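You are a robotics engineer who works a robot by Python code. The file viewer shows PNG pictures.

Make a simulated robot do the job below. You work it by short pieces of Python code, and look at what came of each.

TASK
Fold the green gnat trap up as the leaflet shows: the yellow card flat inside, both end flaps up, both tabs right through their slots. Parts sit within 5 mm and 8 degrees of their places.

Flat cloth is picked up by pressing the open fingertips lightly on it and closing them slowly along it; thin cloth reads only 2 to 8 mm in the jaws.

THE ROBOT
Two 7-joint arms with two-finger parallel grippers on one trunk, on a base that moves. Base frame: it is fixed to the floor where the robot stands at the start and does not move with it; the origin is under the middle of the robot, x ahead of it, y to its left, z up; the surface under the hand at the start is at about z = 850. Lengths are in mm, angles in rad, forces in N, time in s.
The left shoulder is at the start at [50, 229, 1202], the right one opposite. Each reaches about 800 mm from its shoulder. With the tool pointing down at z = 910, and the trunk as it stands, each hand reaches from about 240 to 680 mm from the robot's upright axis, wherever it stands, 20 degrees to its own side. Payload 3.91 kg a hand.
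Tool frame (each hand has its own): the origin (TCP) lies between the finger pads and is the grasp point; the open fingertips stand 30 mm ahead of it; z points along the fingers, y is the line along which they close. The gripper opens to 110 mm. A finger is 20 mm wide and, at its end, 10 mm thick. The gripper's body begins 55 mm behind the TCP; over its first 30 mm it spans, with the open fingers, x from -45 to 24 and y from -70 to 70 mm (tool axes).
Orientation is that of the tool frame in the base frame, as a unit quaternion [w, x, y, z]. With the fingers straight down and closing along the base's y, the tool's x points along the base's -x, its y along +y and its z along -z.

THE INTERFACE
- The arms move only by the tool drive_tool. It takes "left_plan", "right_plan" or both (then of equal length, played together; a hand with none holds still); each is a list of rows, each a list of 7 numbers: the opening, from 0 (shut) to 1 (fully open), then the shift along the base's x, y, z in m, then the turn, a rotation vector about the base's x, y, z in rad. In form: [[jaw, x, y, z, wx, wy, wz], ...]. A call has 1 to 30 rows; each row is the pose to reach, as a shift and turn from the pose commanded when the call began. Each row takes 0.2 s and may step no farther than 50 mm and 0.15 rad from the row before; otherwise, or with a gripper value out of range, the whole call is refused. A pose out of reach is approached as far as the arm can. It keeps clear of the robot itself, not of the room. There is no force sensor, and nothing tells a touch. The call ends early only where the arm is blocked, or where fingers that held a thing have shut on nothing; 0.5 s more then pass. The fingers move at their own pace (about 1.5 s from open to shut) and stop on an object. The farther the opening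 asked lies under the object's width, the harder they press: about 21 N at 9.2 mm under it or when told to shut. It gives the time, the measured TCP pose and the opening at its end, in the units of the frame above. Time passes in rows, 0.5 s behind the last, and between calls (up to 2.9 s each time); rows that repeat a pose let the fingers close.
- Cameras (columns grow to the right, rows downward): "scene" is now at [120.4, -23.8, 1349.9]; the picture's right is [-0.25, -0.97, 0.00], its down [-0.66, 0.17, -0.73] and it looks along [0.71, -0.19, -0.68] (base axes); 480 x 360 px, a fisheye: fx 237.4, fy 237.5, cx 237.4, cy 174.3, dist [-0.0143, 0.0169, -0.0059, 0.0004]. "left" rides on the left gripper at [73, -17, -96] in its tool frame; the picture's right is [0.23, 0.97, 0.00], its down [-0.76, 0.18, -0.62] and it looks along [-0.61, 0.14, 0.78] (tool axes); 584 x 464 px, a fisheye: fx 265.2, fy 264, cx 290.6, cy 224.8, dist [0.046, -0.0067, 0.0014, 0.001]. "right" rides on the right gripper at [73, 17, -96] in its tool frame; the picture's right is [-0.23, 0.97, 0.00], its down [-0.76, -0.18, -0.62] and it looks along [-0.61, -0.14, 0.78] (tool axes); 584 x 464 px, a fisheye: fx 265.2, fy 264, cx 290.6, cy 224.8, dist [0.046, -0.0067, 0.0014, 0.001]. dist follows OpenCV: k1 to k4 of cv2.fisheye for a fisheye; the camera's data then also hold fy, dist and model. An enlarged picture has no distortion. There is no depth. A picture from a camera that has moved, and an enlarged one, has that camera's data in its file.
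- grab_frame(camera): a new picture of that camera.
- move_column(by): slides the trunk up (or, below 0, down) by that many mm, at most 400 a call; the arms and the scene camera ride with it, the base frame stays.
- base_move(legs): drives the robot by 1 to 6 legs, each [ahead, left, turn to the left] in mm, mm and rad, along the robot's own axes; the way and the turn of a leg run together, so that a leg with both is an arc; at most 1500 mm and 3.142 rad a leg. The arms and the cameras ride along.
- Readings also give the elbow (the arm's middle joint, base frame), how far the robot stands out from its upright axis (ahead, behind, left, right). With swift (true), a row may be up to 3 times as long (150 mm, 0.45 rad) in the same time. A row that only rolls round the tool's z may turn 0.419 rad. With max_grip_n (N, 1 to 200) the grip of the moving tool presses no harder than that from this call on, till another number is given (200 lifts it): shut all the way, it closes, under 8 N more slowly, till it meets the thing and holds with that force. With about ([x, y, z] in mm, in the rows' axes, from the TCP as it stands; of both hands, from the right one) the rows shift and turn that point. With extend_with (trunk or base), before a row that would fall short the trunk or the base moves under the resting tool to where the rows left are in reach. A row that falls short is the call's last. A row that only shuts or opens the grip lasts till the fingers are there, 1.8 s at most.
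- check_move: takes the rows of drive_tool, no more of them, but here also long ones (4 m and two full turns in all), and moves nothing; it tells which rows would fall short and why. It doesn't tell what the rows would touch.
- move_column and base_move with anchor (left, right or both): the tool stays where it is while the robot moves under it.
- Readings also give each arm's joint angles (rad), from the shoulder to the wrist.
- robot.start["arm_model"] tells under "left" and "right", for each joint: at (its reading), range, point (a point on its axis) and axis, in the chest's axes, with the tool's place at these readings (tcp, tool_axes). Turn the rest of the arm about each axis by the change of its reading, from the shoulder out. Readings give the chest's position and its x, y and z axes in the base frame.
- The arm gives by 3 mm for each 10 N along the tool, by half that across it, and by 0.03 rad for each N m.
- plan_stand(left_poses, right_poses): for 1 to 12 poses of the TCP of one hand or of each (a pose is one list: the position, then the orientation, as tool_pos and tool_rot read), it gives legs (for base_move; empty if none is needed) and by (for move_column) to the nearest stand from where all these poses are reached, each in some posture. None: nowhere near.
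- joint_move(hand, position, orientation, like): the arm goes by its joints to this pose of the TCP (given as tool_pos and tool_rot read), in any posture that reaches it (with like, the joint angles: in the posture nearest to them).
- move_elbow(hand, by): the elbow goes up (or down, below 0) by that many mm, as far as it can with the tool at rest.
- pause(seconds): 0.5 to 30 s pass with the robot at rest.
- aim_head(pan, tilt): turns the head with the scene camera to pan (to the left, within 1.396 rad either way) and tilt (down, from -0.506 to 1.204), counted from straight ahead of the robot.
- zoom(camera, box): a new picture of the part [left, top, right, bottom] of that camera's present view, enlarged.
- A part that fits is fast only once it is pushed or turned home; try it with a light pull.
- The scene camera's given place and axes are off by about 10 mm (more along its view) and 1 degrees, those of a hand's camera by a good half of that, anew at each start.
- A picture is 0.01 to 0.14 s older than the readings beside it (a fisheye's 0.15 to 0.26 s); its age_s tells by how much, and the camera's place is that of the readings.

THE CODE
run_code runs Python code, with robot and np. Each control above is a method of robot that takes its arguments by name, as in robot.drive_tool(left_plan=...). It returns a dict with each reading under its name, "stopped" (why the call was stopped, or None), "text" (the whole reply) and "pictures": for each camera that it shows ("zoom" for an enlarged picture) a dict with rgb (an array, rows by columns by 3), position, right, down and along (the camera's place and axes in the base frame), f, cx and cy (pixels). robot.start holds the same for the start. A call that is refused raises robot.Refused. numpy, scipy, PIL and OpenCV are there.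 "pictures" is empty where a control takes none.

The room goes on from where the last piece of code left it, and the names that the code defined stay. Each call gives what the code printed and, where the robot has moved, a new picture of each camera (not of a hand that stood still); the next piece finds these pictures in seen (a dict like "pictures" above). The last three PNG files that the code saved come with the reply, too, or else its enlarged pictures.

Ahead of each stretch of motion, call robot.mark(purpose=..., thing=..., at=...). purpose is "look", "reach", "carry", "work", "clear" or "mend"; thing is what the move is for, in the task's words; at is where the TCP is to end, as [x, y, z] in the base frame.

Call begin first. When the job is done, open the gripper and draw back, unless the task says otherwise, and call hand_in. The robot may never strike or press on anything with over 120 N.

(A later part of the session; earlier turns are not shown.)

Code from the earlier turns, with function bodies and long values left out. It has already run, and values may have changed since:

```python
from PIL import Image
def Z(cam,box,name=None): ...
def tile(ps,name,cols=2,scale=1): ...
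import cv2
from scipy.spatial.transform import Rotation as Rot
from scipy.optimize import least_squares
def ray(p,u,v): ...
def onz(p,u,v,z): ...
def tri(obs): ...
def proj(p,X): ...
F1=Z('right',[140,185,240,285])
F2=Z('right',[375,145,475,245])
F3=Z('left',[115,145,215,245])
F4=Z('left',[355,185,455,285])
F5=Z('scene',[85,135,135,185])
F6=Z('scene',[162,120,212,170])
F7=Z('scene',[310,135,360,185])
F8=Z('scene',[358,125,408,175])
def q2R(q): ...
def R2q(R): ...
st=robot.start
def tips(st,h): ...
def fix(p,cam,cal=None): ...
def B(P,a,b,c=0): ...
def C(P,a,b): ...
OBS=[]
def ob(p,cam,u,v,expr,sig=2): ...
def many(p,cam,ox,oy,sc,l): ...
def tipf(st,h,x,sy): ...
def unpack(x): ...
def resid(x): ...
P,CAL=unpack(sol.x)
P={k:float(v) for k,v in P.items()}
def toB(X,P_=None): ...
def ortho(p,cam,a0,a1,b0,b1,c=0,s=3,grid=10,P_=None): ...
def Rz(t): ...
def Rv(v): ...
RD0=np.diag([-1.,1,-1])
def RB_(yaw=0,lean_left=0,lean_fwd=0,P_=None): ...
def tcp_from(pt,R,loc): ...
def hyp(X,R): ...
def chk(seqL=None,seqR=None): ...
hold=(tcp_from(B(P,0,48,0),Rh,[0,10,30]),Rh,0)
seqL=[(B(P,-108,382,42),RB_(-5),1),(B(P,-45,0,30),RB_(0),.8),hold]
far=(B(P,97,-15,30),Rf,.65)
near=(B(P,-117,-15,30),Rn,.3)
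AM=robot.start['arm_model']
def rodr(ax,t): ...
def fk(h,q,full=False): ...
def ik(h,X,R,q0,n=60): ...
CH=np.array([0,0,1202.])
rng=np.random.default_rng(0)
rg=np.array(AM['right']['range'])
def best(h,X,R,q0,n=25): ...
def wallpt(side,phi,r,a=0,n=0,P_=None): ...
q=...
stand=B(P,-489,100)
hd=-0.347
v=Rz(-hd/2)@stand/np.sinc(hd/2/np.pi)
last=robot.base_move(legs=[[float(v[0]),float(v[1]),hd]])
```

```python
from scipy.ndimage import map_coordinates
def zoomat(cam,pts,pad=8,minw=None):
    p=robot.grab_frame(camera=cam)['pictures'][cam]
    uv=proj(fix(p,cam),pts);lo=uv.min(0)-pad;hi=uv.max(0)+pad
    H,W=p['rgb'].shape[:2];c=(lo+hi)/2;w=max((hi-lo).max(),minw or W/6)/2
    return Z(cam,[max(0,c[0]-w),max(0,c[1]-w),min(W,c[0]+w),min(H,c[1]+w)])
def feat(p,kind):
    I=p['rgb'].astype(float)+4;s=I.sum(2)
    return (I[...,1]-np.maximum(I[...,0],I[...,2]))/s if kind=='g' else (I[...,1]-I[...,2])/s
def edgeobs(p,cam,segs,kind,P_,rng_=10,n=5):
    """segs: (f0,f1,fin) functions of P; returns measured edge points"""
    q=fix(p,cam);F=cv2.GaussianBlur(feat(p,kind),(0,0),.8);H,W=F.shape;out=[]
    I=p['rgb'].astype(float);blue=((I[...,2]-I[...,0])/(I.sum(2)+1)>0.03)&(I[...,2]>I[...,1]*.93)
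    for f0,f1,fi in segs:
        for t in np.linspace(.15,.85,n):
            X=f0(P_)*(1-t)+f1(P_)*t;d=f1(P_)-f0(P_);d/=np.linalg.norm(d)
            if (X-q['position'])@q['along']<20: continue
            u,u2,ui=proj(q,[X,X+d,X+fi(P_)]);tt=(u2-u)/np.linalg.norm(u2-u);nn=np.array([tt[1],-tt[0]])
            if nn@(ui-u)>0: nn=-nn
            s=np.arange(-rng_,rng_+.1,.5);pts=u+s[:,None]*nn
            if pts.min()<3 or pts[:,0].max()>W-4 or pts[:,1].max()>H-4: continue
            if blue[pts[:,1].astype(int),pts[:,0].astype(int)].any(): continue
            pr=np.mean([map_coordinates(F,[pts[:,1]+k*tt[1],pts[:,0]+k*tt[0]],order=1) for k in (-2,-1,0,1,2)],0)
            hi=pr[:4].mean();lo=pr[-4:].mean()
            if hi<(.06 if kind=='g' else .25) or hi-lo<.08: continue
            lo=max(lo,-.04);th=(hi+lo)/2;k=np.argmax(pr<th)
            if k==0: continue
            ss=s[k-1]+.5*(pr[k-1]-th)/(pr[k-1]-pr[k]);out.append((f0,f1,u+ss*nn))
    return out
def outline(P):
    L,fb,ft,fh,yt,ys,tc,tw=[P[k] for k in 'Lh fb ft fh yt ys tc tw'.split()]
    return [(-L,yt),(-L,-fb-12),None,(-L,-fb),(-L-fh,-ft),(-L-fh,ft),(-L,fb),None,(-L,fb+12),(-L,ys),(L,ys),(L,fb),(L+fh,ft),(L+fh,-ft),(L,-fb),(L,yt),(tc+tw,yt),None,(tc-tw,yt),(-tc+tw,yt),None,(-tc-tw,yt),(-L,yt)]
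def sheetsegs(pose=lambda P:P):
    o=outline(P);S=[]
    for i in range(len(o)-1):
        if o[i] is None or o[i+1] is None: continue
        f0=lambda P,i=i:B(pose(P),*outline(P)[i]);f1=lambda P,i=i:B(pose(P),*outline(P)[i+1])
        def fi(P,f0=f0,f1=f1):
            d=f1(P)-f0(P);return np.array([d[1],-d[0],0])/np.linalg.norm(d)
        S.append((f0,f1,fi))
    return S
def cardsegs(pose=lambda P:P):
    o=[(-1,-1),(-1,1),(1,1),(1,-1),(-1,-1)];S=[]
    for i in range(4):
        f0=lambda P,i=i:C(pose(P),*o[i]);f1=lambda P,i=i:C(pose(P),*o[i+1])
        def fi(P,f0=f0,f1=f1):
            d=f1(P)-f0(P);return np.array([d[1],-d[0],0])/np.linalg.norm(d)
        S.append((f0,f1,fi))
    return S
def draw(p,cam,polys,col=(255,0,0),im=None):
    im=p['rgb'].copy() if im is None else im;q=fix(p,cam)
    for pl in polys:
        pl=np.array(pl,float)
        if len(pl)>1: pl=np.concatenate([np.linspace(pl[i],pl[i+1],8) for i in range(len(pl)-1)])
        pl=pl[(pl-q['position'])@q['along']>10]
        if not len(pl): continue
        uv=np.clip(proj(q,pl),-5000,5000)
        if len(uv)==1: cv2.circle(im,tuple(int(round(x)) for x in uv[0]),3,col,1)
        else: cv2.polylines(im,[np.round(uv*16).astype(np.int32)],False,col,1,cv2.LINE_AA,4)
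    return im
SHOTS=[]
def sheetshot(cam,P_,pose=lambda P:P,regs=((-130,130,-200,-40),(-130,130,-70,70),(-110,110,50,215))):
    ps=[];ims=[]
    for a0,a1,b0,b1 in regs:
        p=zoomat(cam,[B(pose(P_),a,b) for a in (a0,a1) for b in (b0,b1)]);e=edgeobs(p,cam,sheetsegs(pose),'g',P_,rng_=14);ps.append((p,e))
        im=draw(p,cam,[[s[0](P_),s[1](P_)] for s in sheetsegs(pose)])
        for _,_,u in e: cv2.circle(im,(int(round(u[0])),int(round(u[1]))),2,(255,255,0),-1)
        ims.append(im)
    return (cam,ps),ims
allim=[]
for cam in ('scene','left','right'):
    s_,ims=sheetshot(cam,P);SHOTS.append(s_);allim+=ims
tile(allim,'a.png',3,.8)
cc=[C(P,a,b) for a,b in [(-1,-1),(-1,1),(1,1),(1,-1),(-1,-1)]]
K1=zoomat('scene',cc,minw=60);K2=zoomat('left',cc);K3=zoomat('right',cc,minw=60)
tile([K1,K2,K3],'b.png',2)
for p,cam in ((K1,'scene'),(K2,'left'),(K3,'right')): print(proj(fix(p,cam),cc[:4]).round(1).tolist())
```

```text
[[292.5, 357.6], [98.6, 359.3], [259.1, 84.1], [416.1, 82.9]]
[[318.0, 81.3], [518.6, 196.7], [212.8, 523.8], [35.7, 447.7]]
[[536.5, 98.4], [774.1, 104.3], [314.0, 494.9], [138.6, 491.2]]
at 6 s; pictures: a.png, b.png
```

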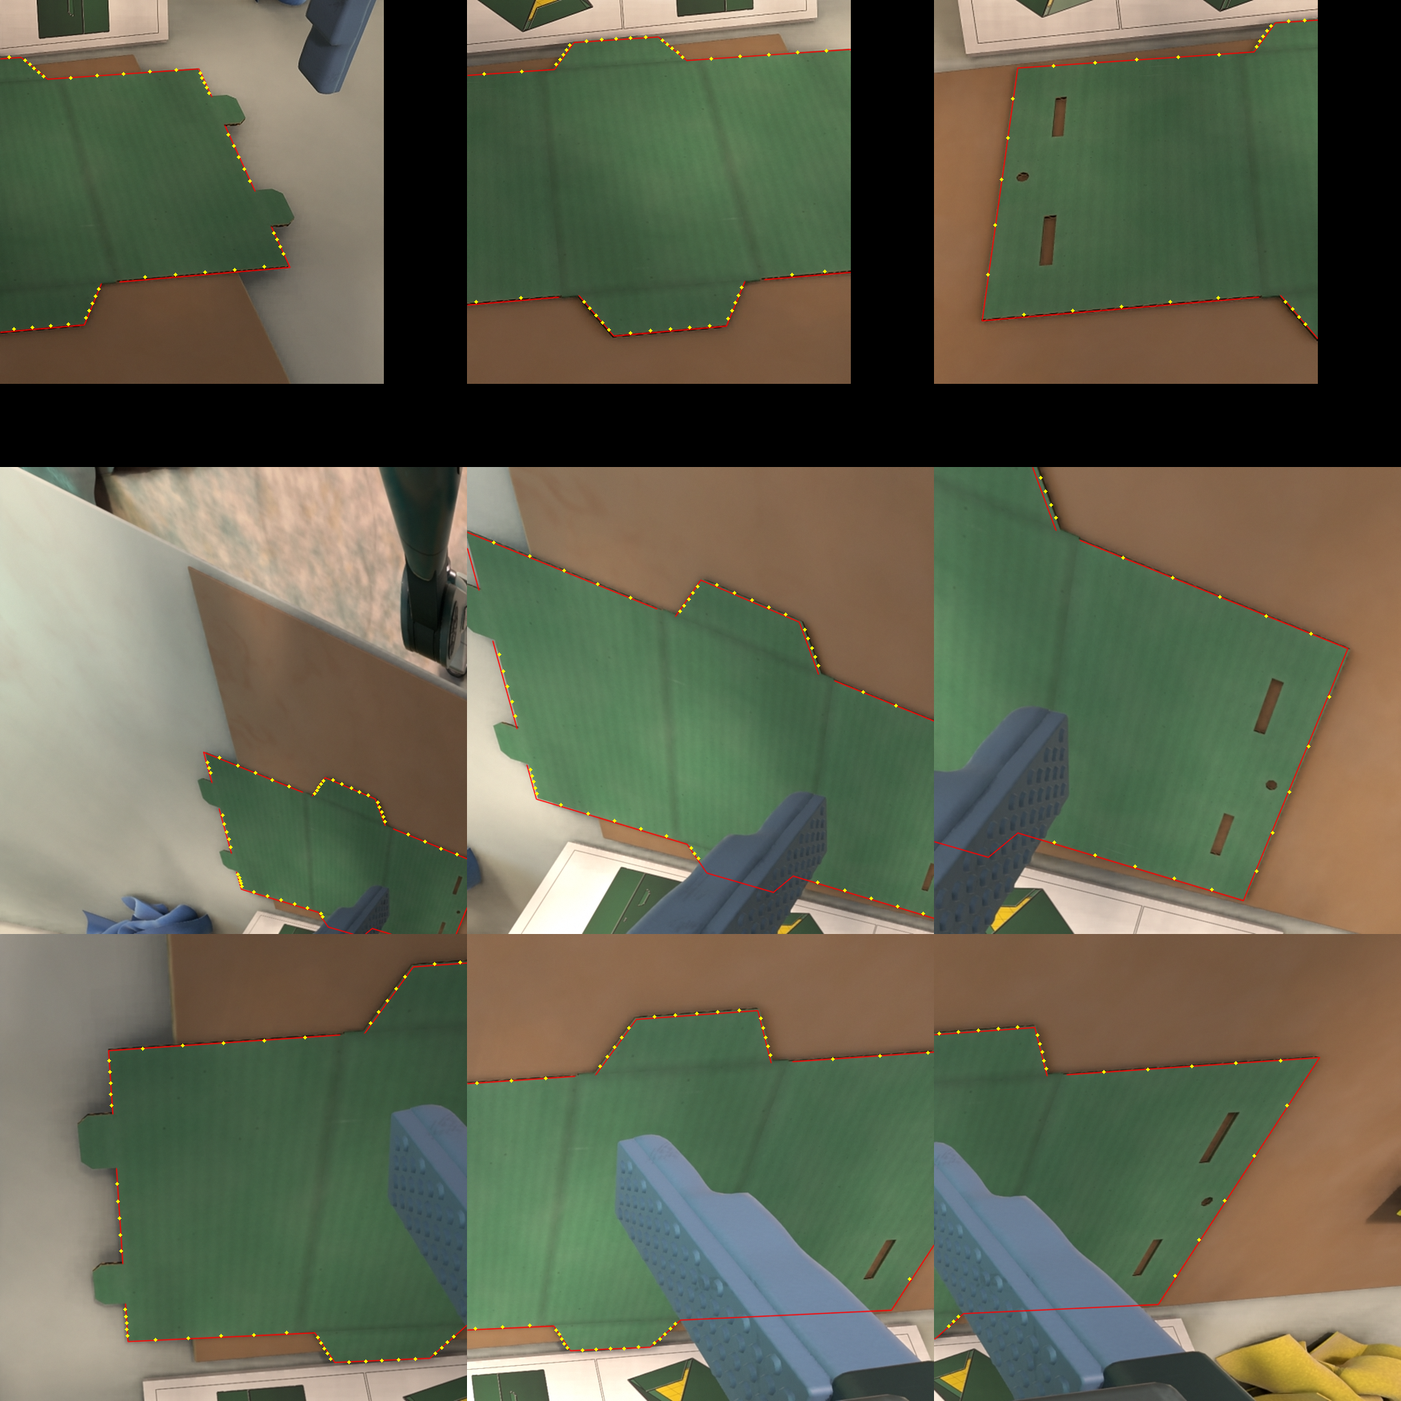

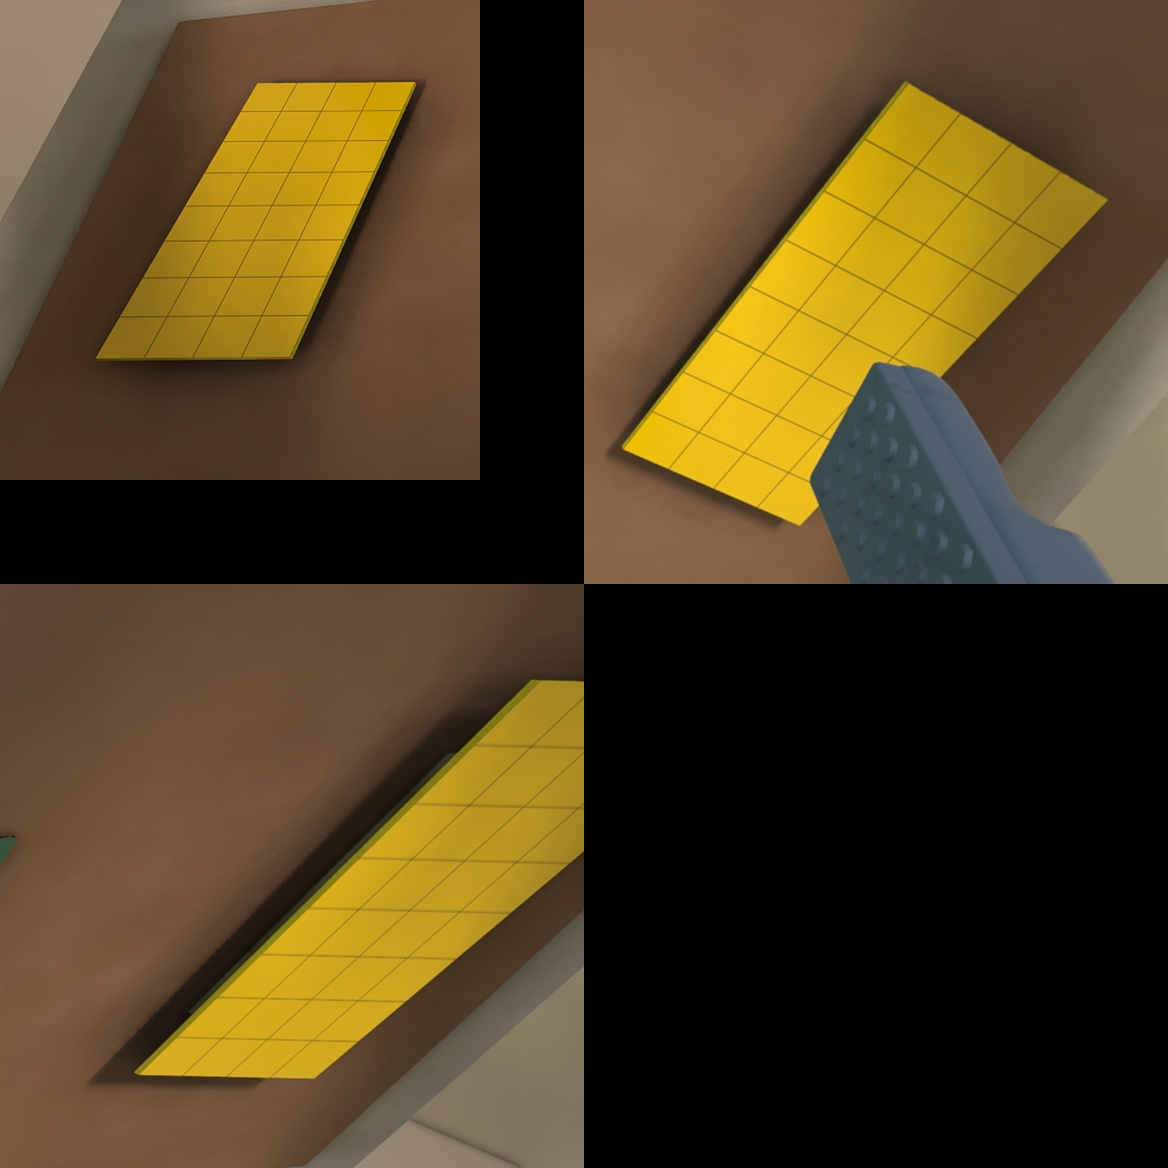

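```python
CMD={}
def resync(r,hands=('left','right')):
    for h in hands:
        j=CMD[h][2] if h in CMD else 1.0
        CMD[h]=(np.array(r[h+'_tool_pos'],float),q2R(r[h+'_tool_rot']),j)
resync(last)
def lerp(A,Bq,t):
    return (A[0]*(1-t)+Bq[0]*t, Rv(t*Rot.from_matrix(Bq[1]@A[1].T).as_rotvec())@A[1], A[2]*(1-t)+Bq[2]*t)
def path(start,wps,step=35,rstep=.11,n=None,ease=True):
    W=[start]+list(wps)
    L=np.array([max(np.linalg.norm(b[0]-a[0])/step,np.linalg.norm(Rot.from_matrix(b[1]@a[1].T).as_rotvec())/rstep,1e-6) for a,b in zip(W,W[1:])])
    cs=np.r_[0,np.cumsum(L)];n=n or max(1,int(np.ceil(cs[-1]+(2 if ease else 0))))
    w=np.ones(n)
    if ease and n>=4: w[0]=w[-1]=.3;w[1]=w[-2]=.7
    s=np.cumsum(w)/w.sum()*cs[-1];out=[]
    for x in s:
        i=min(len(L)-1,np.searchsorted(cs,x,side='right')-1);out.append(lerp(W[i],W[i+1],min(1,(x-cs[i])/L[i])))
    return out
def torows(h,ps):
    p0,R0,_=CMD[h]
    return [[float(np.clip(j,0,1))]+[float(x) for x in (X-p0)/1000]+[float(x) for x in Rot.from_matrix(R@R0.T).as_rotvec()] for X,R,j in ps]
LOG=[]
def report(r):
    for h in ('left','right'):
        X=np.array(r[h+'_tool_pos']);R=q2R(r[h+'_tool_rot'])
        print(h,'abc',toB(X).round(1),'err',(Rz(-P['th'])@(X-CMD[h][0])).round(1),'rot err deg',np.degrees(Rz(-P['th'])@Rot.from_matrix(R@CMD[h][1].T).as_rotvec()).round(2),'w',r[h+'_gripper_width'],'q',np.round(r[h+'_joint angles'],2))
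    print('chest',r['chest position'],'stopped',r['stopped'])
def go(left=None,right=None,dry=False,**kw):
    global last
    pl={h:list(p) for h,p in (('left',left),('right',right)) if p}
    n=max(len(p) for p in pl.values())
    for h in pl: pl[h]+=[pl[h][-1]]*(n-len(pl[h]))
    a={h+'_plan':torows(h,p) for h,p in pl.items()}
    t=robot.check_move(**a)['text']
    if dry or 'every row is in reach' not in t:
        print(n,'rows:',t);return None
    r=robot.drive_tool(**a,**kw);last=r
    for h in pl: CMD[h]=pl[h][-1]
    report(r);LOG.append(({h:CMD[h] for h in CMD},r))
    if r['stopped']: print(r['text']);resync(r)
    return r
def mark(purpose,thing,X): robot.mark(purpose=purpose,thing=thing,at=[float(x) for x in X])
def tochest(X,R):
    h=last['robot x, y, heading'][2];c=np.array(last['chest position']);return Rz(-h)@(X-c)+CH,Rz(-h)@R
Rc=Rz(P['cth'])@RD0
Xc=C(P,-15/80,0)+[0,0,30+45]
Xr=B(P,-30,-10,150);Rr=RB_(90)
b=best('right',*tochest(Xr,Rr),[1.7,.6,-1.9,1.5,1.6,-1.3,-.6]);print(b)
print(best('left',*tochest(B(P,-160,20,30),RB_(0)),last['left_joint angles']))
mark('reach','yellow card',Xc)
go(left=path(CMD['left'],[(Xc,Rc,1.0)]))
```

```text
(np.float64(0.6325955346784857), array([ 1.81,  0.63, -1.91,  1.61,  1.76, -1.37, -0.5 ]), array([ 305.85, -396.42,   54.85]))
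(np.float64(0.2891954873562057), array([ 1.23, -0.11, -1.58,  1.39, -1.91,  1.54, -1.78]), array([ 337.74,  174.35, -103.58]))
left abc [-79.6 380.   89. ] err [-1.1  0.1  0.8] rot err deg [0.08 0.24 0.01] w 110.0 q [ 1.63  0.71 -1.85  1.55 -1.52  1.33 -2.56]
right abc [-143.7 -171.7  250.4] err [-0.   0.1  0.1] rot err deg [0. 0. 0.] w 109.8 q [-0.26  2.2   0.31  2.1  -1.03  1.27 -2.51]
chest [144.6, -1.2, 1201.7] stopped None
at 8 s; pictures: scene, left
```

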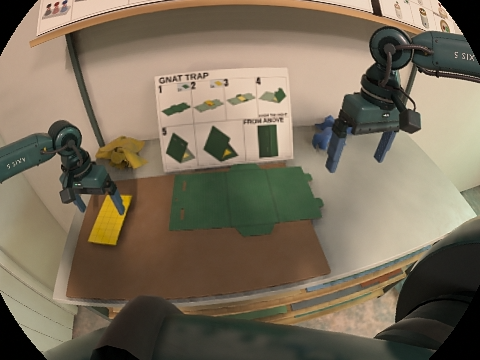

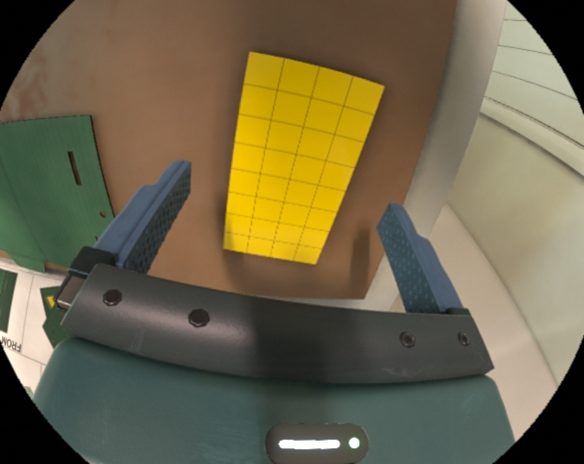

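```python
K4=zoomat('left',cc)
s_,ims=sheetshot('left',P,regs=((-110,60,150,215),));SHOTS.append(s_)
Xr=B(P,-30,-10,150);Rr=RB_(90)
mark('reach','green gnat trap',Xr)
try:
    last=robot.joint_move(hand='right',position=[float(x) for x in Xr],orientation=R2q(Rr),like=[1.8,0.63,-1.9,1.61,1.76,-1.37,-0.5])
    CMD['right']=(Xr,Rr,1.0);report(last);print(last['text'])
except robot.Refused as e: print(e)
tile([draw(K4,'left',[cc])]+ims,'a.png',2)
```

```text
left abc [-79.3 379.9  89.8] err [-0.9 -0.   1.6] rot err deg [0.21 0.15 0.01] w 110.0 q [ 1.64  0.71 -1.86  1.55 -1.51  1.33 -2.56]
right abc [-30.7  -8.4 150.4] err [-0.7  1.6  0.4] rot err deg [ 0.    0.   -0.04] w 109.8 q [ 1.76  0.65 -1.84  1.61  1.72 -1.42 -0.49]
chest [146.0, -0.8, 1200.5] stopped None
clock: 12.8
left_tool_pos: [692.0, 86.1, 951.3]
left_tool_rot: [-0.001, 0.243, 0.97, 0.002]
left_gripper_width: 110.0
left_joint angles: [1.642, 0.71, -1.864, 1.55, -1.51, 1.328, -2.562]
left_elbow: [534.8, 333.8, 1211.8]
right_tool_pos: [585.3, -290.4, 1011.9]
right_tool_rot: [0.0, -0.552, 0.834, 0.0]
right_gripper_width: 109.8
right_joint angles: [1.763, 0.651, -1.838, 1.613, 1.719, -1.417, -0.489]
right_elbow: [341.1, -463.1, 1243.9]
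trunk travel left (down, up): [-422.0, 81.0]
robot x, y, heading: [144.0, -0.9, -0.25]
stands out: [569.0, 295.0, 487.0, 471.0]
chest position: [146.0, -0.8, 1200.5]
chest axes: [[0.9699, -0.2433, 0.0001], [0.2433, 0.9699, 0.0001], [-0.0001, 0.0, 1.0]]
head pan, tilt: [-0.255, 0.745]
at 13 s; pictures: scene, right, a.png
```

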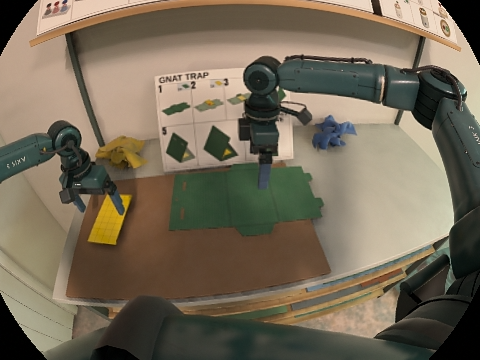

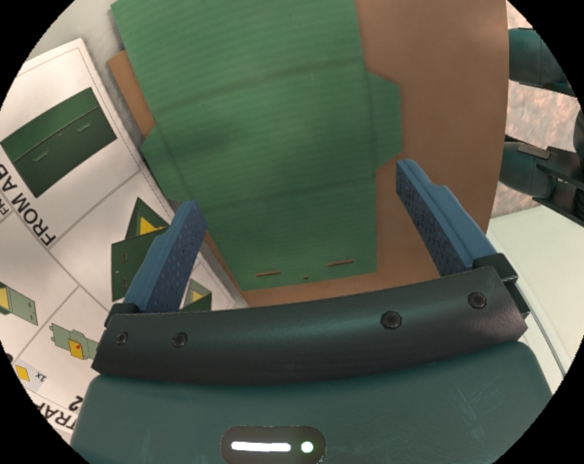

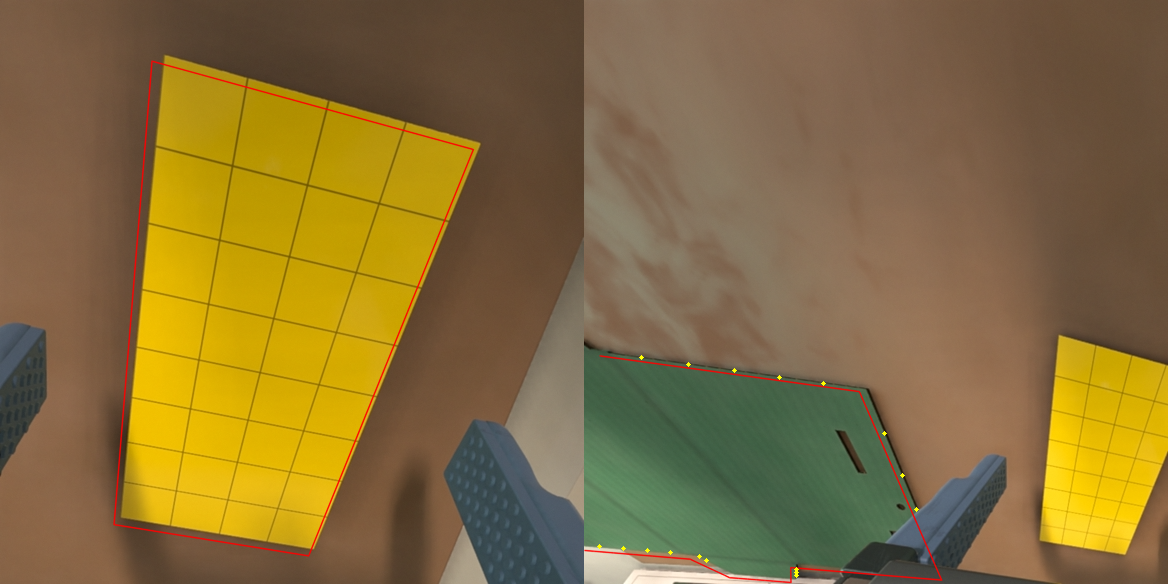

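```python
s_,ims=sheetshot('right',P,regs=((-135,-60,-100,100),(60,135,-150,80),(-105,105,120,215)));SHOTS.append(s_)
tile(ims,'a.png',3,.8)
many(K1,'scene',0,0,1,[(291,356.5,'C(P,-1,-1)'),(96,358,'C(P,-1,1)'),(415,82,'C(P,1,-1)'),(257.5,83,'C(P,1,1)')])
many(K2,'left',584,0,1,[(908,82,'C(P,-1,-1)'),(1107,199,'C(P,-1,1)'),(624,449,'C(P,1,-1)'),(801,525,'C(P,1,1)')])
many(K3,'right',0,584,1,[(542,680,'C(P,-1,-1)'),(141,1075,'C(P,1,-1)'),(315,1078,'C(P,1,1)')])
many(K4,'left',0,0,1,[(164,55,'C(P,-1,-1)'),(480,143,'C(P,-1,1)'),(120.5,517,'C(P,1,-1)'),(315,549.5,'C(P,1,1)')])
def bundle(extra=None,verbose=True):
    global P,CAL,NUI
    names=[k for k in P if k!='tl']
    key=lambda p,cam:(cam,)+tuple(np.round(p['position'],1))
    keys=sorted({key(o[0],o[1]) for o in OBS}|{key(p,cam) for cam,ps in SHOTS for p,e in ps})
    def un(x):
        Q=dict(P);Q.update(zip(names,x[:len(names)]));r=x[len(names):]
        return Q,{'scene':r[:6],'left':r[6:12],'right':r[12:18]},{k:r[18+6*i:24+6*i] for i,k in enumerate(keys)}
    def res(x):
        Q,cal,nu=un(x);env=dict(Q);env.update(B=B,C=C,P=Q,**(extra or {}));o=[];cache={}
        def cam_(p,cam,own=False):
            if (id(p),own) not in cache: cache[id(p),own]=fix(p,cam,{cam:cal[cam]+(0 if own else nu[key(p,cam)])})
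            return cache[id(p),own]
        for p,cam,u,v,e,sg,_ in OBS:
            X=e(Q) if callable(e) else eval(e,env)
            o+=list((proj(cam_(p,cam,callable(e) and cam!='scene'),X)[0]-[u,v])/sg)
        for cam,ps in SHOTS:
            for p,e in ps:
                q=cam_(p,cam);M=np.stack([q['right'],q['down'],q['along']]);lc={}
                for f0,f1,u in e:
                    if id(f0) not in lc:
                        l=M@np.cross(f0(Q)-q['position'],f1(Q)-q['position']);lc[id(f0)]=l/np.hypot(l[0],l[1])
                    o.append(lc[id(f0)]@[u[0]-p['cx'],u[1]-p['cy'],p['f']]/2.0)
        for k,s_ in (('scene',1),('left',.6),('right',.6)): o+=list(cal[k]/(s_*np.array([7,7,12,.012,.012,.012])))
        for k in keys: o+=list(nu[k]/np.array([.6,.6,.6,.002,.002,.002]))
        o+=[(Q['tipz']-30)/.5]
        return np.array(o)
    x0=np.r_[[P[n] for n in names],CAL['scene'],CAL['left'],CAL['right'],np.zeros(6*len(keys))]
    sol=least_squares(res,x0,x_scale='jac',loss='soft_l1',max_nfev=15)
    Q,CAL,NUI=un(sol.x);P={k:float(v) for k,v in Q.items()}
    sd=np.sqrt(np.diag(np.linalg.pinv(sol.jac.T@sol.jac)))
    print({n:(round(P[n],3),round(float(s_),2)) for n,s_ in zip(names,sd)},np.sqrt((sol.fun**2).mean()))
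    for k in CAL: print(k,CAL[k][:3],np.degrees(CAL[k][3:]))
    if verbose:
        for k in keys: print(k[0],NUI[k][:3],np.degrees(NUI[k][3:]))
bundle()
```

```text
{'x0': (618.649, 0.8), 'y0': (-294.855, 0.63), 'th': (-0.399, 0.0), 'z': (860.171, 1.15), 'Lh': (100.592, 0.27), 'yt': (-177.967, 0.42), 'ys': (213.059, 0.49), 'tc': (50.323, 0.25), 'tw': (16.383, 0.35), 'fb': (50.847, 0.22), 'ft': (33.257, 0.21), 'fh': (30.219, 0.19), 'sl': (17.661, 0.28), 's0': (177.566, 0.46), 's1': (184.432, 0.47), 'hs': (199.962, 0.65), 'cx': (707.32, 1.18), 'cy': (80.053, 0.85), 'cth': (-0.488, 0.0), 'cz': (873.662, 1.2), 'cl': (80.462, 0.3), 'cw': (42.539, 0.23), 'tipz': (29.893, 0.51)} 0.3811384637761753
scene [5.88 7.87 7.45] [-0.18 -0.14  0.  ]
left [ 1.13 -3.89  2.53] [ 0.4  -0.45 -0.08]
right [-3.67 -5.29  3.84] [-0.24 -0.04 -0.41]
left [ 0.34 -0.19 -0.01] [0.07 0.04 0.08]
left [-0.34 -0.17  0.26] [ 0.01 -0.02 -0.03]
left [-0.31  1.8  -0.38] [-0.09 -0.1  -0.06]
right [-0.49  0.02 -0.33] [ 0.06 -0.04 -0.02]
right [0.14 0.17 0.14] [-0.01 -0.03  0.02]
right [-0.11  0.06  0.3 ] [-0.11  0.04 -0.02]
scene [ 0.07 -0.3   0.19] [-0.02 -0.03 -0.02]
scene [-0.03  0.35 -0.17] [0.02 0.02 0.02]
at 13 s; pictures: a.png
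```

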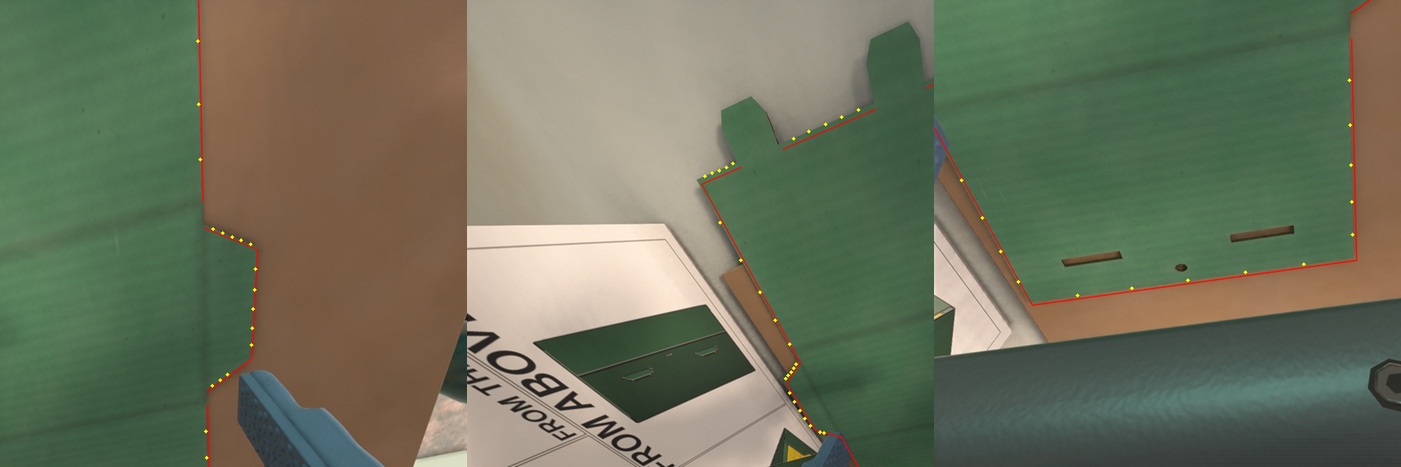

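```python
def moved(P_,da,db,dth):
    Q=dict(P_);X=B(P_,da,db);Q['x0'],Q['y0']=X[:2];Q['th']=P_['th']+dth;return Q
for da in (-150,-138):
    PN=moved(P,da,22,0.052)
    for lean in (8,15,25,35):
        Rn=RB_(90,0,-lean,PN);Rf=RB_(90,0,10,PN)
        seq=[(B(P,-20,0,30),RB_(90),1),(B(PN,-20,0,30),RB_(90,P_=PN),1),(B(PN,115,-15,30),Rf,.3),(tcp_from(B(PN,-133,-15,-8),Rn,[0,18,30]),Rn,.33)]
        print(da,lean,end=' ');go(right=seq,dry=True)
print(RB_(90)[:,1]@Rz(P['th']))
```

```text
-150 8 4 rows: every row is in reach
-150 15 4 rows: every row is in reach
-150 25 4 rows: right hand would fall short: row 4 (row 4: joint 4 at its end (1 is at the shoulder); short by 8.0 mm and 0.017 rad; the last pose is in reach with the trunk moved by 50.0 mm; with extend_with the robot looks for a place from which the rows are in reach)
-150 35 4 rows: right hand would fall short: row 4 (row 4: joint 4 at its end (1 is at the shoulder); short by 22.0 mm and 0.07 rad; the last pose is in reach with the trunk moved by 50.0 mm; with extend_with the robot looks for a place from which the rows are in reach)
-138 8 4 rows: every row is in reach
-138 15 4 rows: every row is in reach
-138 25 4 rows: every row is in reach
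-138 35 4 rows: right hand would fall short: row 4 (row 4: joint 4 at its end (1 is at the shoulder); short by 11.0 mm and 0.035 rad; the last pose is in reach with the trunk moved by 50.0 mm; with extend_with the robot looks for a place from which the rows are in reach)
[-1.  0.  0.]
at 13 s; pictures: scene
```

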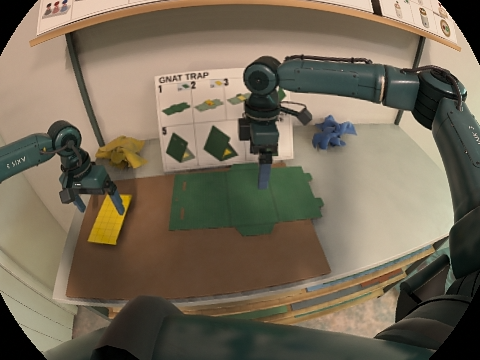

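```python
Xr=B(P,-20,0,30-1.7);Rr=RB_(90)
Rc=Rz(P['cth'])@RD0
Xc=C(P,-15/80,0)+[0,0,30-3.5]
pr=path(CMD['right'],[(Xr+[0,0,8],Rr,1.0)],step=30)+path((Xr+[0,0,8],Rr,1.0),[(Xr,Rr,1.0)],n=3)
pl=path(CMD['left'],[(Xc,Rc,.9)],n=len(pr))
mark('reach','green gnat trap',Xr)
go(left=pl,right=pr)
```

```text
left abc [-78.7 381.1  40.4] err [ 0.4 -0.1  0.4] rot err deg [-0.    0.   -0.03] w 99.2 q [ 1.54  0.68 -1.89  1.49 -1.56  1.24 -2.58]
right abc [-19.1   0.1  35.2] err [0.9 0.1 6.9] rot err deg [ 0.03 -0.16  0.03] w 109.5 q [ 1.55  0.56 -1.92  1.47  1.59 -1.22 -0.51]
chest [143.3, -0.9, 1200.6] stopped None
at 16 s; pictures: scene, right, left
```

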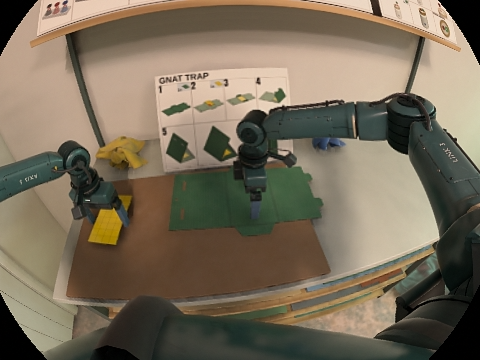

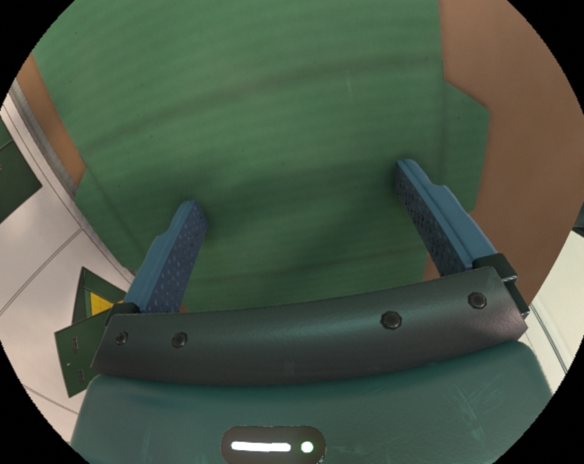

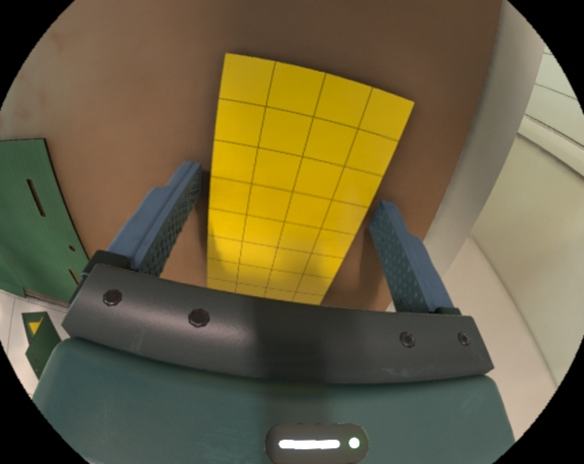

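```python
T1=Z('right',[140,170,240,270]);T2=Z('right',[375,125,475,225])
T3=zoomat('scene',tips(last,'right'),minw=45);T4=zoomat('scene',tips(last,'left'),minw=55)
tile([T1,T2,T3,T4],'a.png',2)
Pt=dict(P);Pt['z']+=2
s_,ims=sheetshot('right',Pt,regs=((-135,-80,-80,80),(80,135,-110,40)))
tile(ims,'b.png',2)
K5=Z('left',[195,40,425,310]);Image.fromarray(K5['rgb']).resize((1168,1168),Image.BICUBIC).save('c.png')
```

```text
at 16 s; pictures: a.png, b.png, c.png
```

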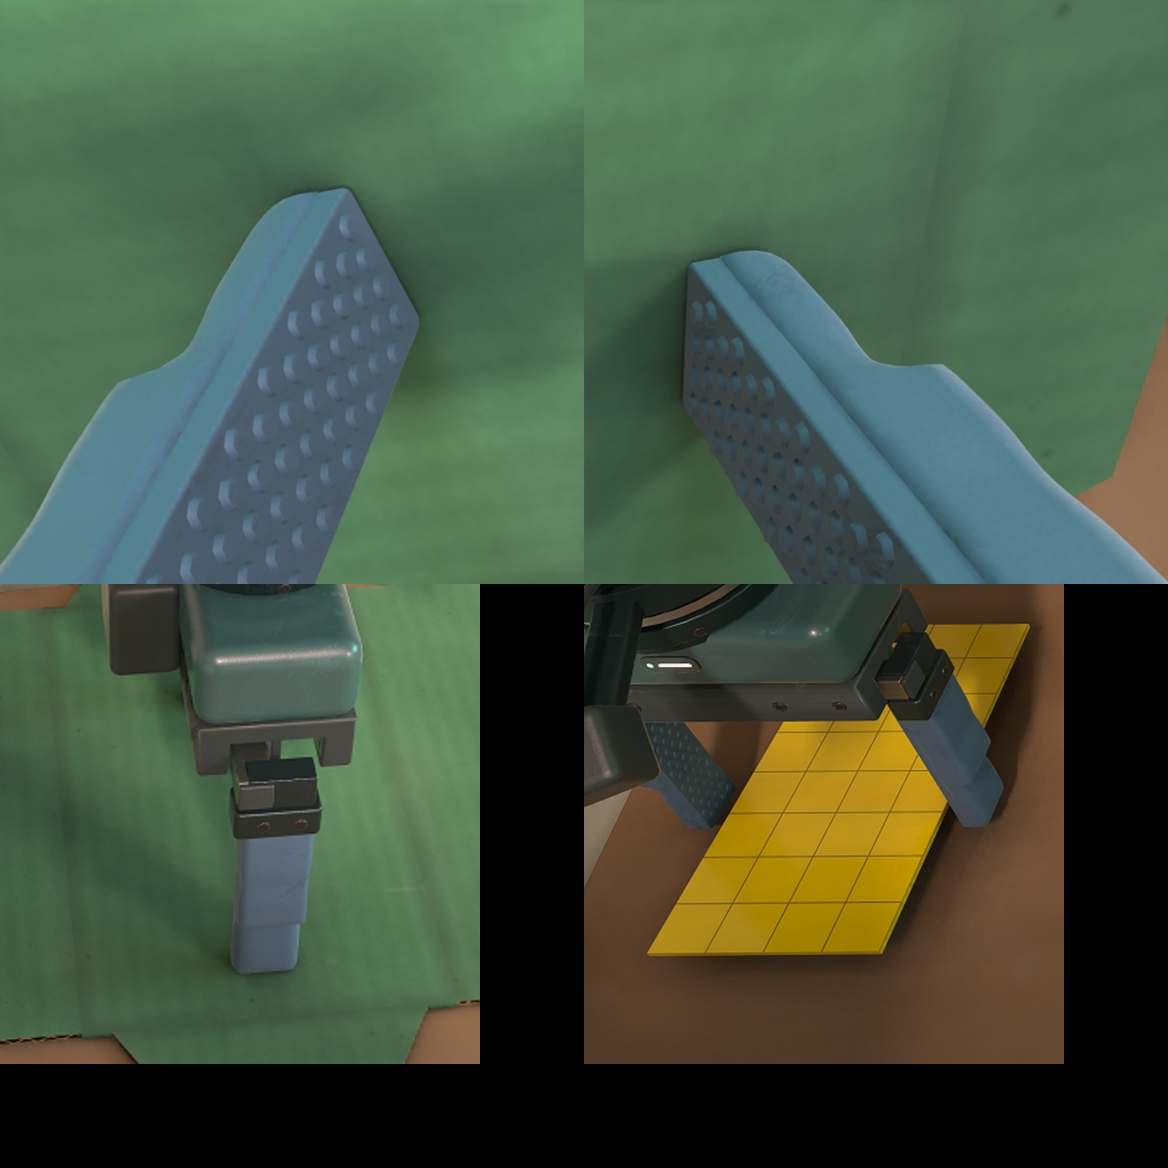

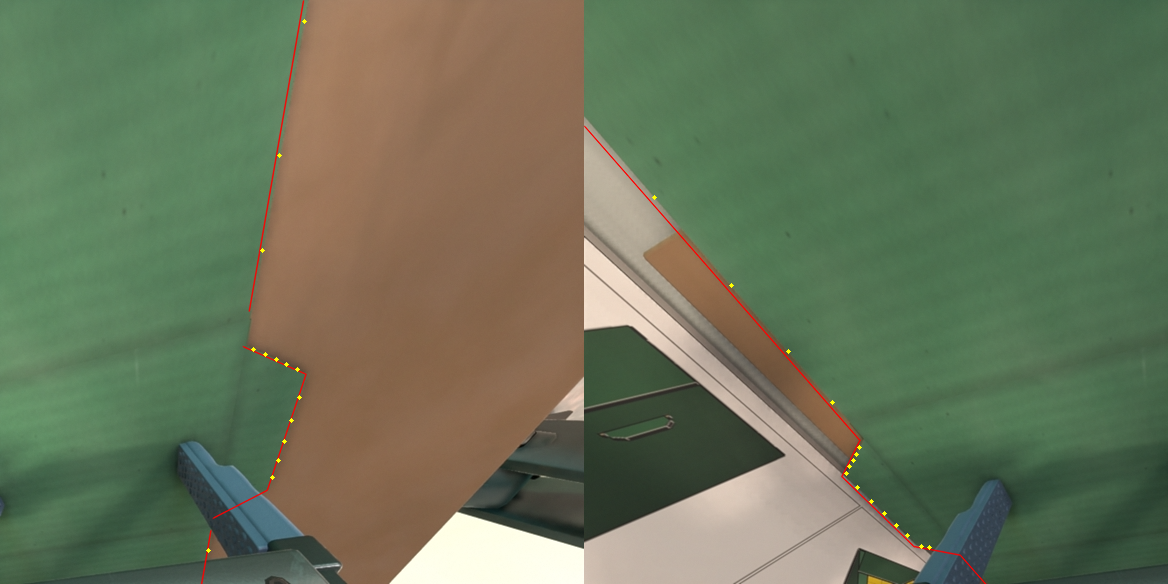

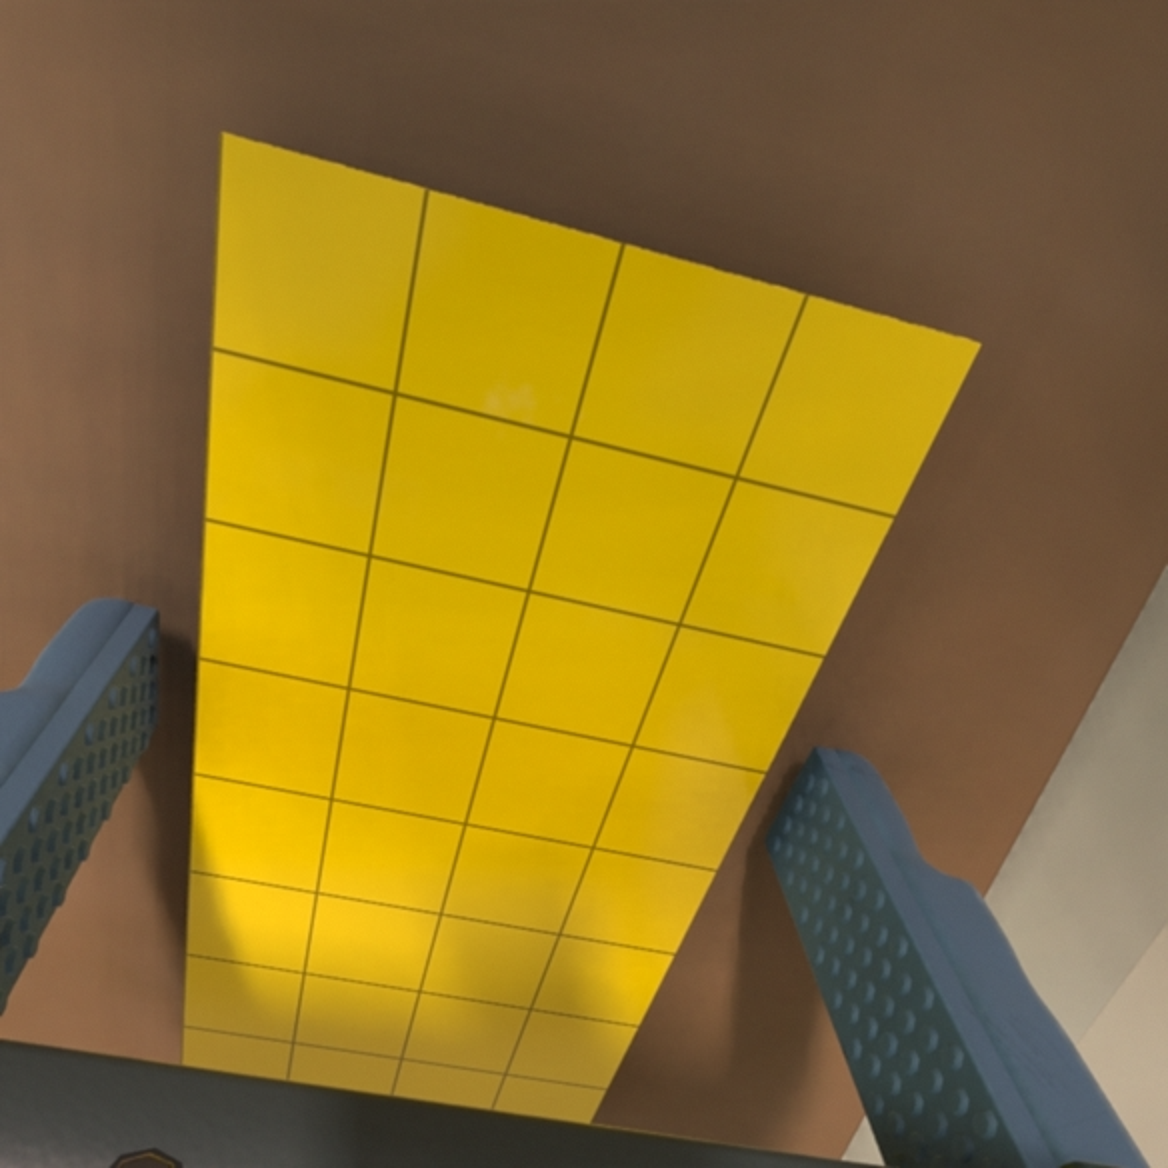

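```python
SHOTS.append(s_)
many(K5,'left',0.5,0.5,2,[(222,131,'C(P,-1,-1)'),(981,343,'C(P,-1,1)'),(397,394,'C(P,-.75,-.5)'),(738,479,'C(P,-.75,.5)'),(350,688,'C(P,-.25,-.5)'),(633,745,'C(P,-.25,.5)'),(317,893,'C(P,.25,-.5)'),(561,934,'C(P,.25,.5)'),(294,1042,'C(P,.75,-.5)'),(506,1073,'C(P,.75,.5)')])
many(T4,'scene',584,584,1,[(882,951,'C(P,-1,-1)'),(648,952,'C(P,-1,1)'),(1027,624,'C(P,1,-1)')])
OBS[:]=[o for o in OBS if isinstance(o[6],str)]
P['tipy']=0.5;P['tipx']=10.
def tipf(st,h,x,sy,p=None):
    R=q2R(st[h+'_tool_rot']);Pp=np.array(st[h+'_tool_pos']);w=st[h+'_gripper_width']/2
    if p is not None: Pp,R=toolfromcam(p,h)
    return lambda P: Pp+R@np.array([x/10*P['tipx'],sy*(w+P['tipy']),P['tipz']])
def orth(M):
    u,s,vt=np.linalg.svd(M);return u@vt
MOUNT={}
for h in ('left','right'):
    Rs=[];ts=[]
    for r in [robot.start]+[l[1] for l in LOG]+[robot.grab_frame(camera=h)]:
        if h in r['pictures'] and h+'_tool_pos' in r:
            p=r['pictures'][h];R=q2R(r[h+'_tool_rot']);Rs.append(R.T@np.stack([p['right'],p['down'],p['along']],1));ts.append(R.T@(p['position']-np.array(r[h+'_tool_pos'])))
    p=seen[h] if h in seen else robot.grab_frame(camera=h)['pictures'][h]
    R=q2R(last[h+'_tool_rot']);Rs.append(R.T@np.stack([p['right'],p['down'],p['along']],1));ts.append(R.T@(p['position']-np.array(last[h+'_tool_pos'])))
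    print(h,np.array(ts));print([np.round(x,4).tolist() for x in Rs])
    MOUNT[h]=(np.mean(ts,0),orth(np.mean(Rs,0)))
print(robot.grab_frame(camera='right')['text'])
```

```text
left [[ 72.6  -17.7  -96.8 ]
 [ 71.44 -17.96 -94.4 ]]
[[[0.2296, -0.761, -0.6067], [0.9732, 0.18, 0.1425], [0.0008, -0.6233, 0.782]], [[0.2244, -0.7635, -0.6056], [0.9745, 0.1746, 0.141], [-0.0019, -0.6219, 0.7831]]]
right [[ 71.5   17.6  -96.2 ]
 [ 73.69  18.7  -95.39]]
[[[-0.2262, -0.7613, -0.6077], [0.974, -0.1779, -0.1399], [-0.0016, -0.6236, 0.7818]], [[-0.2245, -0.7628, -0.6064], [0.9745, -0.1768, -0.1386], [-0.0015, -0.622, 0.783]]]
taken
at 16 s; pictures: none, as the robot has not moved
```

```python
for h,s in (('left',1),('right',-1)):
    MOUNT[h]=(np.array([72.8,-17.1*s,-95.8]),orth(np.array([[.226*s,.974,0],[-.762,.177*s,-.6227],[-.6066,.1405*s,.7825]]).T))
def toolfromcam(p,h):
    t,M=MOUNT[h];R=orth(np.stack([p['right'],p['down'],p['along']],1))@M.T
    return np.array(p['position'])-R@t,R
for p,cam,h,x,sy,u,v,sg in [(F1,'right','right',-10,-1,420,238,4),(F1,'right','right',10,-1,347,102,4),(F2,'right','right',-10,1,103,303,4),(F2,'right','right',10,1,109,155,4),
 (F3,'left','left',-10,-1,463,302,4),(F3,'left','left',10,-1,461,153,4),(F4,'left','left',-10,1,109,251,4),(F4,'left','left',10,1,181,124,4),
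 (F5,'scene','left',-10,1,340,283,6),(F5,'scene','left',10,1,327,341,6),(F6,'scene','left',10,-1,241,359,6),(F7,'scene','right',10,1,222,348,6),(F8,'scene','right',-10,-1,130,304,6),(F8,'scene','right',10,-1,178,344,6)]:
    ob(p,cam,u,v,tipf(robot.start,h,x,sy,p if cam!='scene' else None),sg)
import inspect
PRI=[lambda Q:(Q['z']-865.3)/.7,lambda Q:(Q['tipy']-.5)/1,lambda Q:(Q['tipx']-10)/.5]
def bundle(extra=None,verbose=True):
    global P,CAL,NUI
    names=[k for k in P if k!='tl']
    key=lambda p,cam:(cam,)+tuple(np.round(p['position'],1))
    keys=sorted({key(o[0],o[1]) for o in OBS}|{key(p,cam) for cam,ps in SHOTS for p,e in ps})
    def un(x):
        Q=dict(P);Q.update(zip(names,x[:len(names)]));r=x[len(names):]
        return Q,{'scene':r[:6],'left':r[6:12],'right':r[12:18]},{k:r[18+6*i:24+6*i] for i,k in enumerate(keys)}
    def res(x):
        Q,cal,nu=un(x);env=dict(Q);env.update(B=B,C=C,P=Q,**(extra or {}));o=[];cache={}
        def cam_(p,cam,own=False):
            if (id(p),own) not in cache: cache[id(p),own]=fix(p,cam,{cam:cal[cam]+(0 if own else nu[key(p,cam)])})
            return cache[id(p),own]
        for p,cam,u,v,e,sg,_ in OBS:
            X=e(Q) if callable(e) else eval(e,env)
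            o+=list((proj(cam_(p,cam,callable(e) and cam!='scene'),X)[0]-[u,v])/sg)
        for cam,ps in SHOTS:
            for p,e in ps:
                q=cam_(p,cam);M=np.stack([q['right'],q['down'],q['along']]);lc={}
                for f0,f1,u in e:
                    if id(f0) not in lc:
                        l=M@np.cross(f0(Q)-q['position'],f1(Q)-q['position']);lc[id(f0)]=l/np.hypot(l[0],l[1])
                    o.append(lc[id(f0)]@[u[0]-p['cx'],u[1]-p['cy'],p['f']]/2.0)
        for k,s_ in (('scene',1),('left',.6),('right',.6)): o+=list(cal[k]/(s_*np.array([7,7,12,.012,.012,.012])))
        for k in keys: o+=list(nu[k]/np.array([.75,.75,.75,.002,.002,.002]))
        o+=[(Q['tipz']-30)/.3]+[f(Q) for f in PRI]
        return np.array(o)
    x0=np.r_[[P[n] for n in names],CAL['scene'],CAL['left'],CAL['right'],np.zeros(6*len(keys))]
    sol=least_squares(res,x0,x_scale='jac',max_nfev=15)
    Q,CAL,NUI=un(sol.x);P={k:float(v) for k,v in Q.items()}
    sd=np.sqrt(np.diag(np.linalg.pinv(sol.jac.T@sol.jac)))
    print({n:(round(P[n],3),round(float(s_),2)) for n,s_ in zip(names,sd)},np.sqrt((sol.fun**2).mean()))
    for k in CAL: print(k,CAL[k][:3],np.degrees(CAL[k][3:]))
    if verbose:
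        for k in keys: print(k[0],NUI[k][:3],np.degrees(NUI[k][3:]))
bundle()
print('R tcp: cam',toolfromcam(T1,'right')[0],'read',last['right_tool_pos'],'cmd',CMD['right'][0])
print('L tcp: cam',toolfromcam(K5,'left')[0],'read',last['left_tool_pos'],'cmd',CMD['left'][0])
```

```text
{'x0': (616.779, 0.54), 'y0': (-293.998, 0.4), 'th': (-0.398, 0.0), 'z': (864.365, 0.54), 'Lh': (100.302, 0.2), 'yt': (-177.299, 0.29), 'ys': (212.303, 0.35), 'tc': (50.18, 0.22), 'tw': (16.328, 0.33), 'fb': (50.633, 0.18), 'ft': (33.121, 0.18), 'fh': (30.071, 0.17), 'sl': (17.637, 0.25), 's0': (176.901, 0.35), 's1': (183.717, 0.36), 'hs': (199.199, 0.54), 'cx': (704.964, 0.67), 'cy': (79.634, 0.5), 'cth': (-0.488, 0.0), 'cz': (877.455, 0.68), 'cl': (80.142, 0.23), 'cw': (42.398, 0.17), 'tipz': (29.793, 0.29), 'tipy': (1.3, 0.29), 'tipx': (9.886, 0.18)} 0.36636169122164414
scene [6.18 7.71 5.74] [-0.07 -0.16 -0.03]
left [ 0.92 -3.05 -0.83] [ 0.38 -0.42 -0.14]
right [-2.6  -3.84  0.96] [-0.26 -0.02 -0.46]
left [ 0.32 -0.42  0.29] [0.08 0.04 0.09]
left [-0.3  -0.5   0.47] [ 0.03 -0.02 -0.  ]
left [-0.97  1.31 -0.64] [-0.1  -0.15 -0.05]
left [ 0.27 -0.2  -0.67] [ 0.01  0.05 -0.05]
right [-0.76 -0.08 -0.34] [ 0.08 -0.07 -0.01]
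right [-0.15 -0.22 -0.14] [ 0.01 -0.07  0.01]
right [0.41 0.46 0.46] [-0.12  0.09  0.01]
right [-0.48  0.2   0.52] [-0.02 -0.02 -0.02]
scene [ 0.08 -0.15  0.43] [-0.   -0.02 -0.04]
scene [-0.09 -0.   -0.05] [-0.01 -0.    0.01]
scene [ 0.08  0.24 -0.36] [0.01 0.02 0.02]
R tcp: cam [ 599.04 -287.43  894.92] read [601.1, -287.3, 895.4] cmd [ 600.22 -287.08  888.47]
L tcp: cam [695.02  85.6  899.12] read [694.3, 86.9, 900.6] cmd [694.    87.13 900.16]
at 16 s; pictures: none, as the robot has not moved
```

```python
P['z']=864.7
P_start=dict(P)
PN=moved(P,-147,22,0.052)
Xe=B(PN,-20,0,30-2.5)
mark('carry','green gnat trap',Xe)
A=(B(P,-20,0,30-2.5),RB_(90),1.0)
go(right=[A]+path(A,[(Xe,RB_(90,P_=PN),1.0)],step=14))
```

```text
left abc [-75.7 381.1  35.4] err [ 0.9 -0.2 -0.1] rot err deg [-0.02  0.11 -0.03] w 99.2 q [ 1.54  0.68 -1.89  1.49 -1.56  1.24 -2.58]
right abc [-167.8   20.1   29.2] err [-0.8 -0.9  1.7] rot err deg [-0.01 -0.67 -0.1 ] w 109.9 q [ 1.57  0.63 -1.98  2.04  1.36 -1.21 -0.02]
chest [144.7, -2.0, 1202.1] stopped None
at 19 s; pictures: scene, right
```

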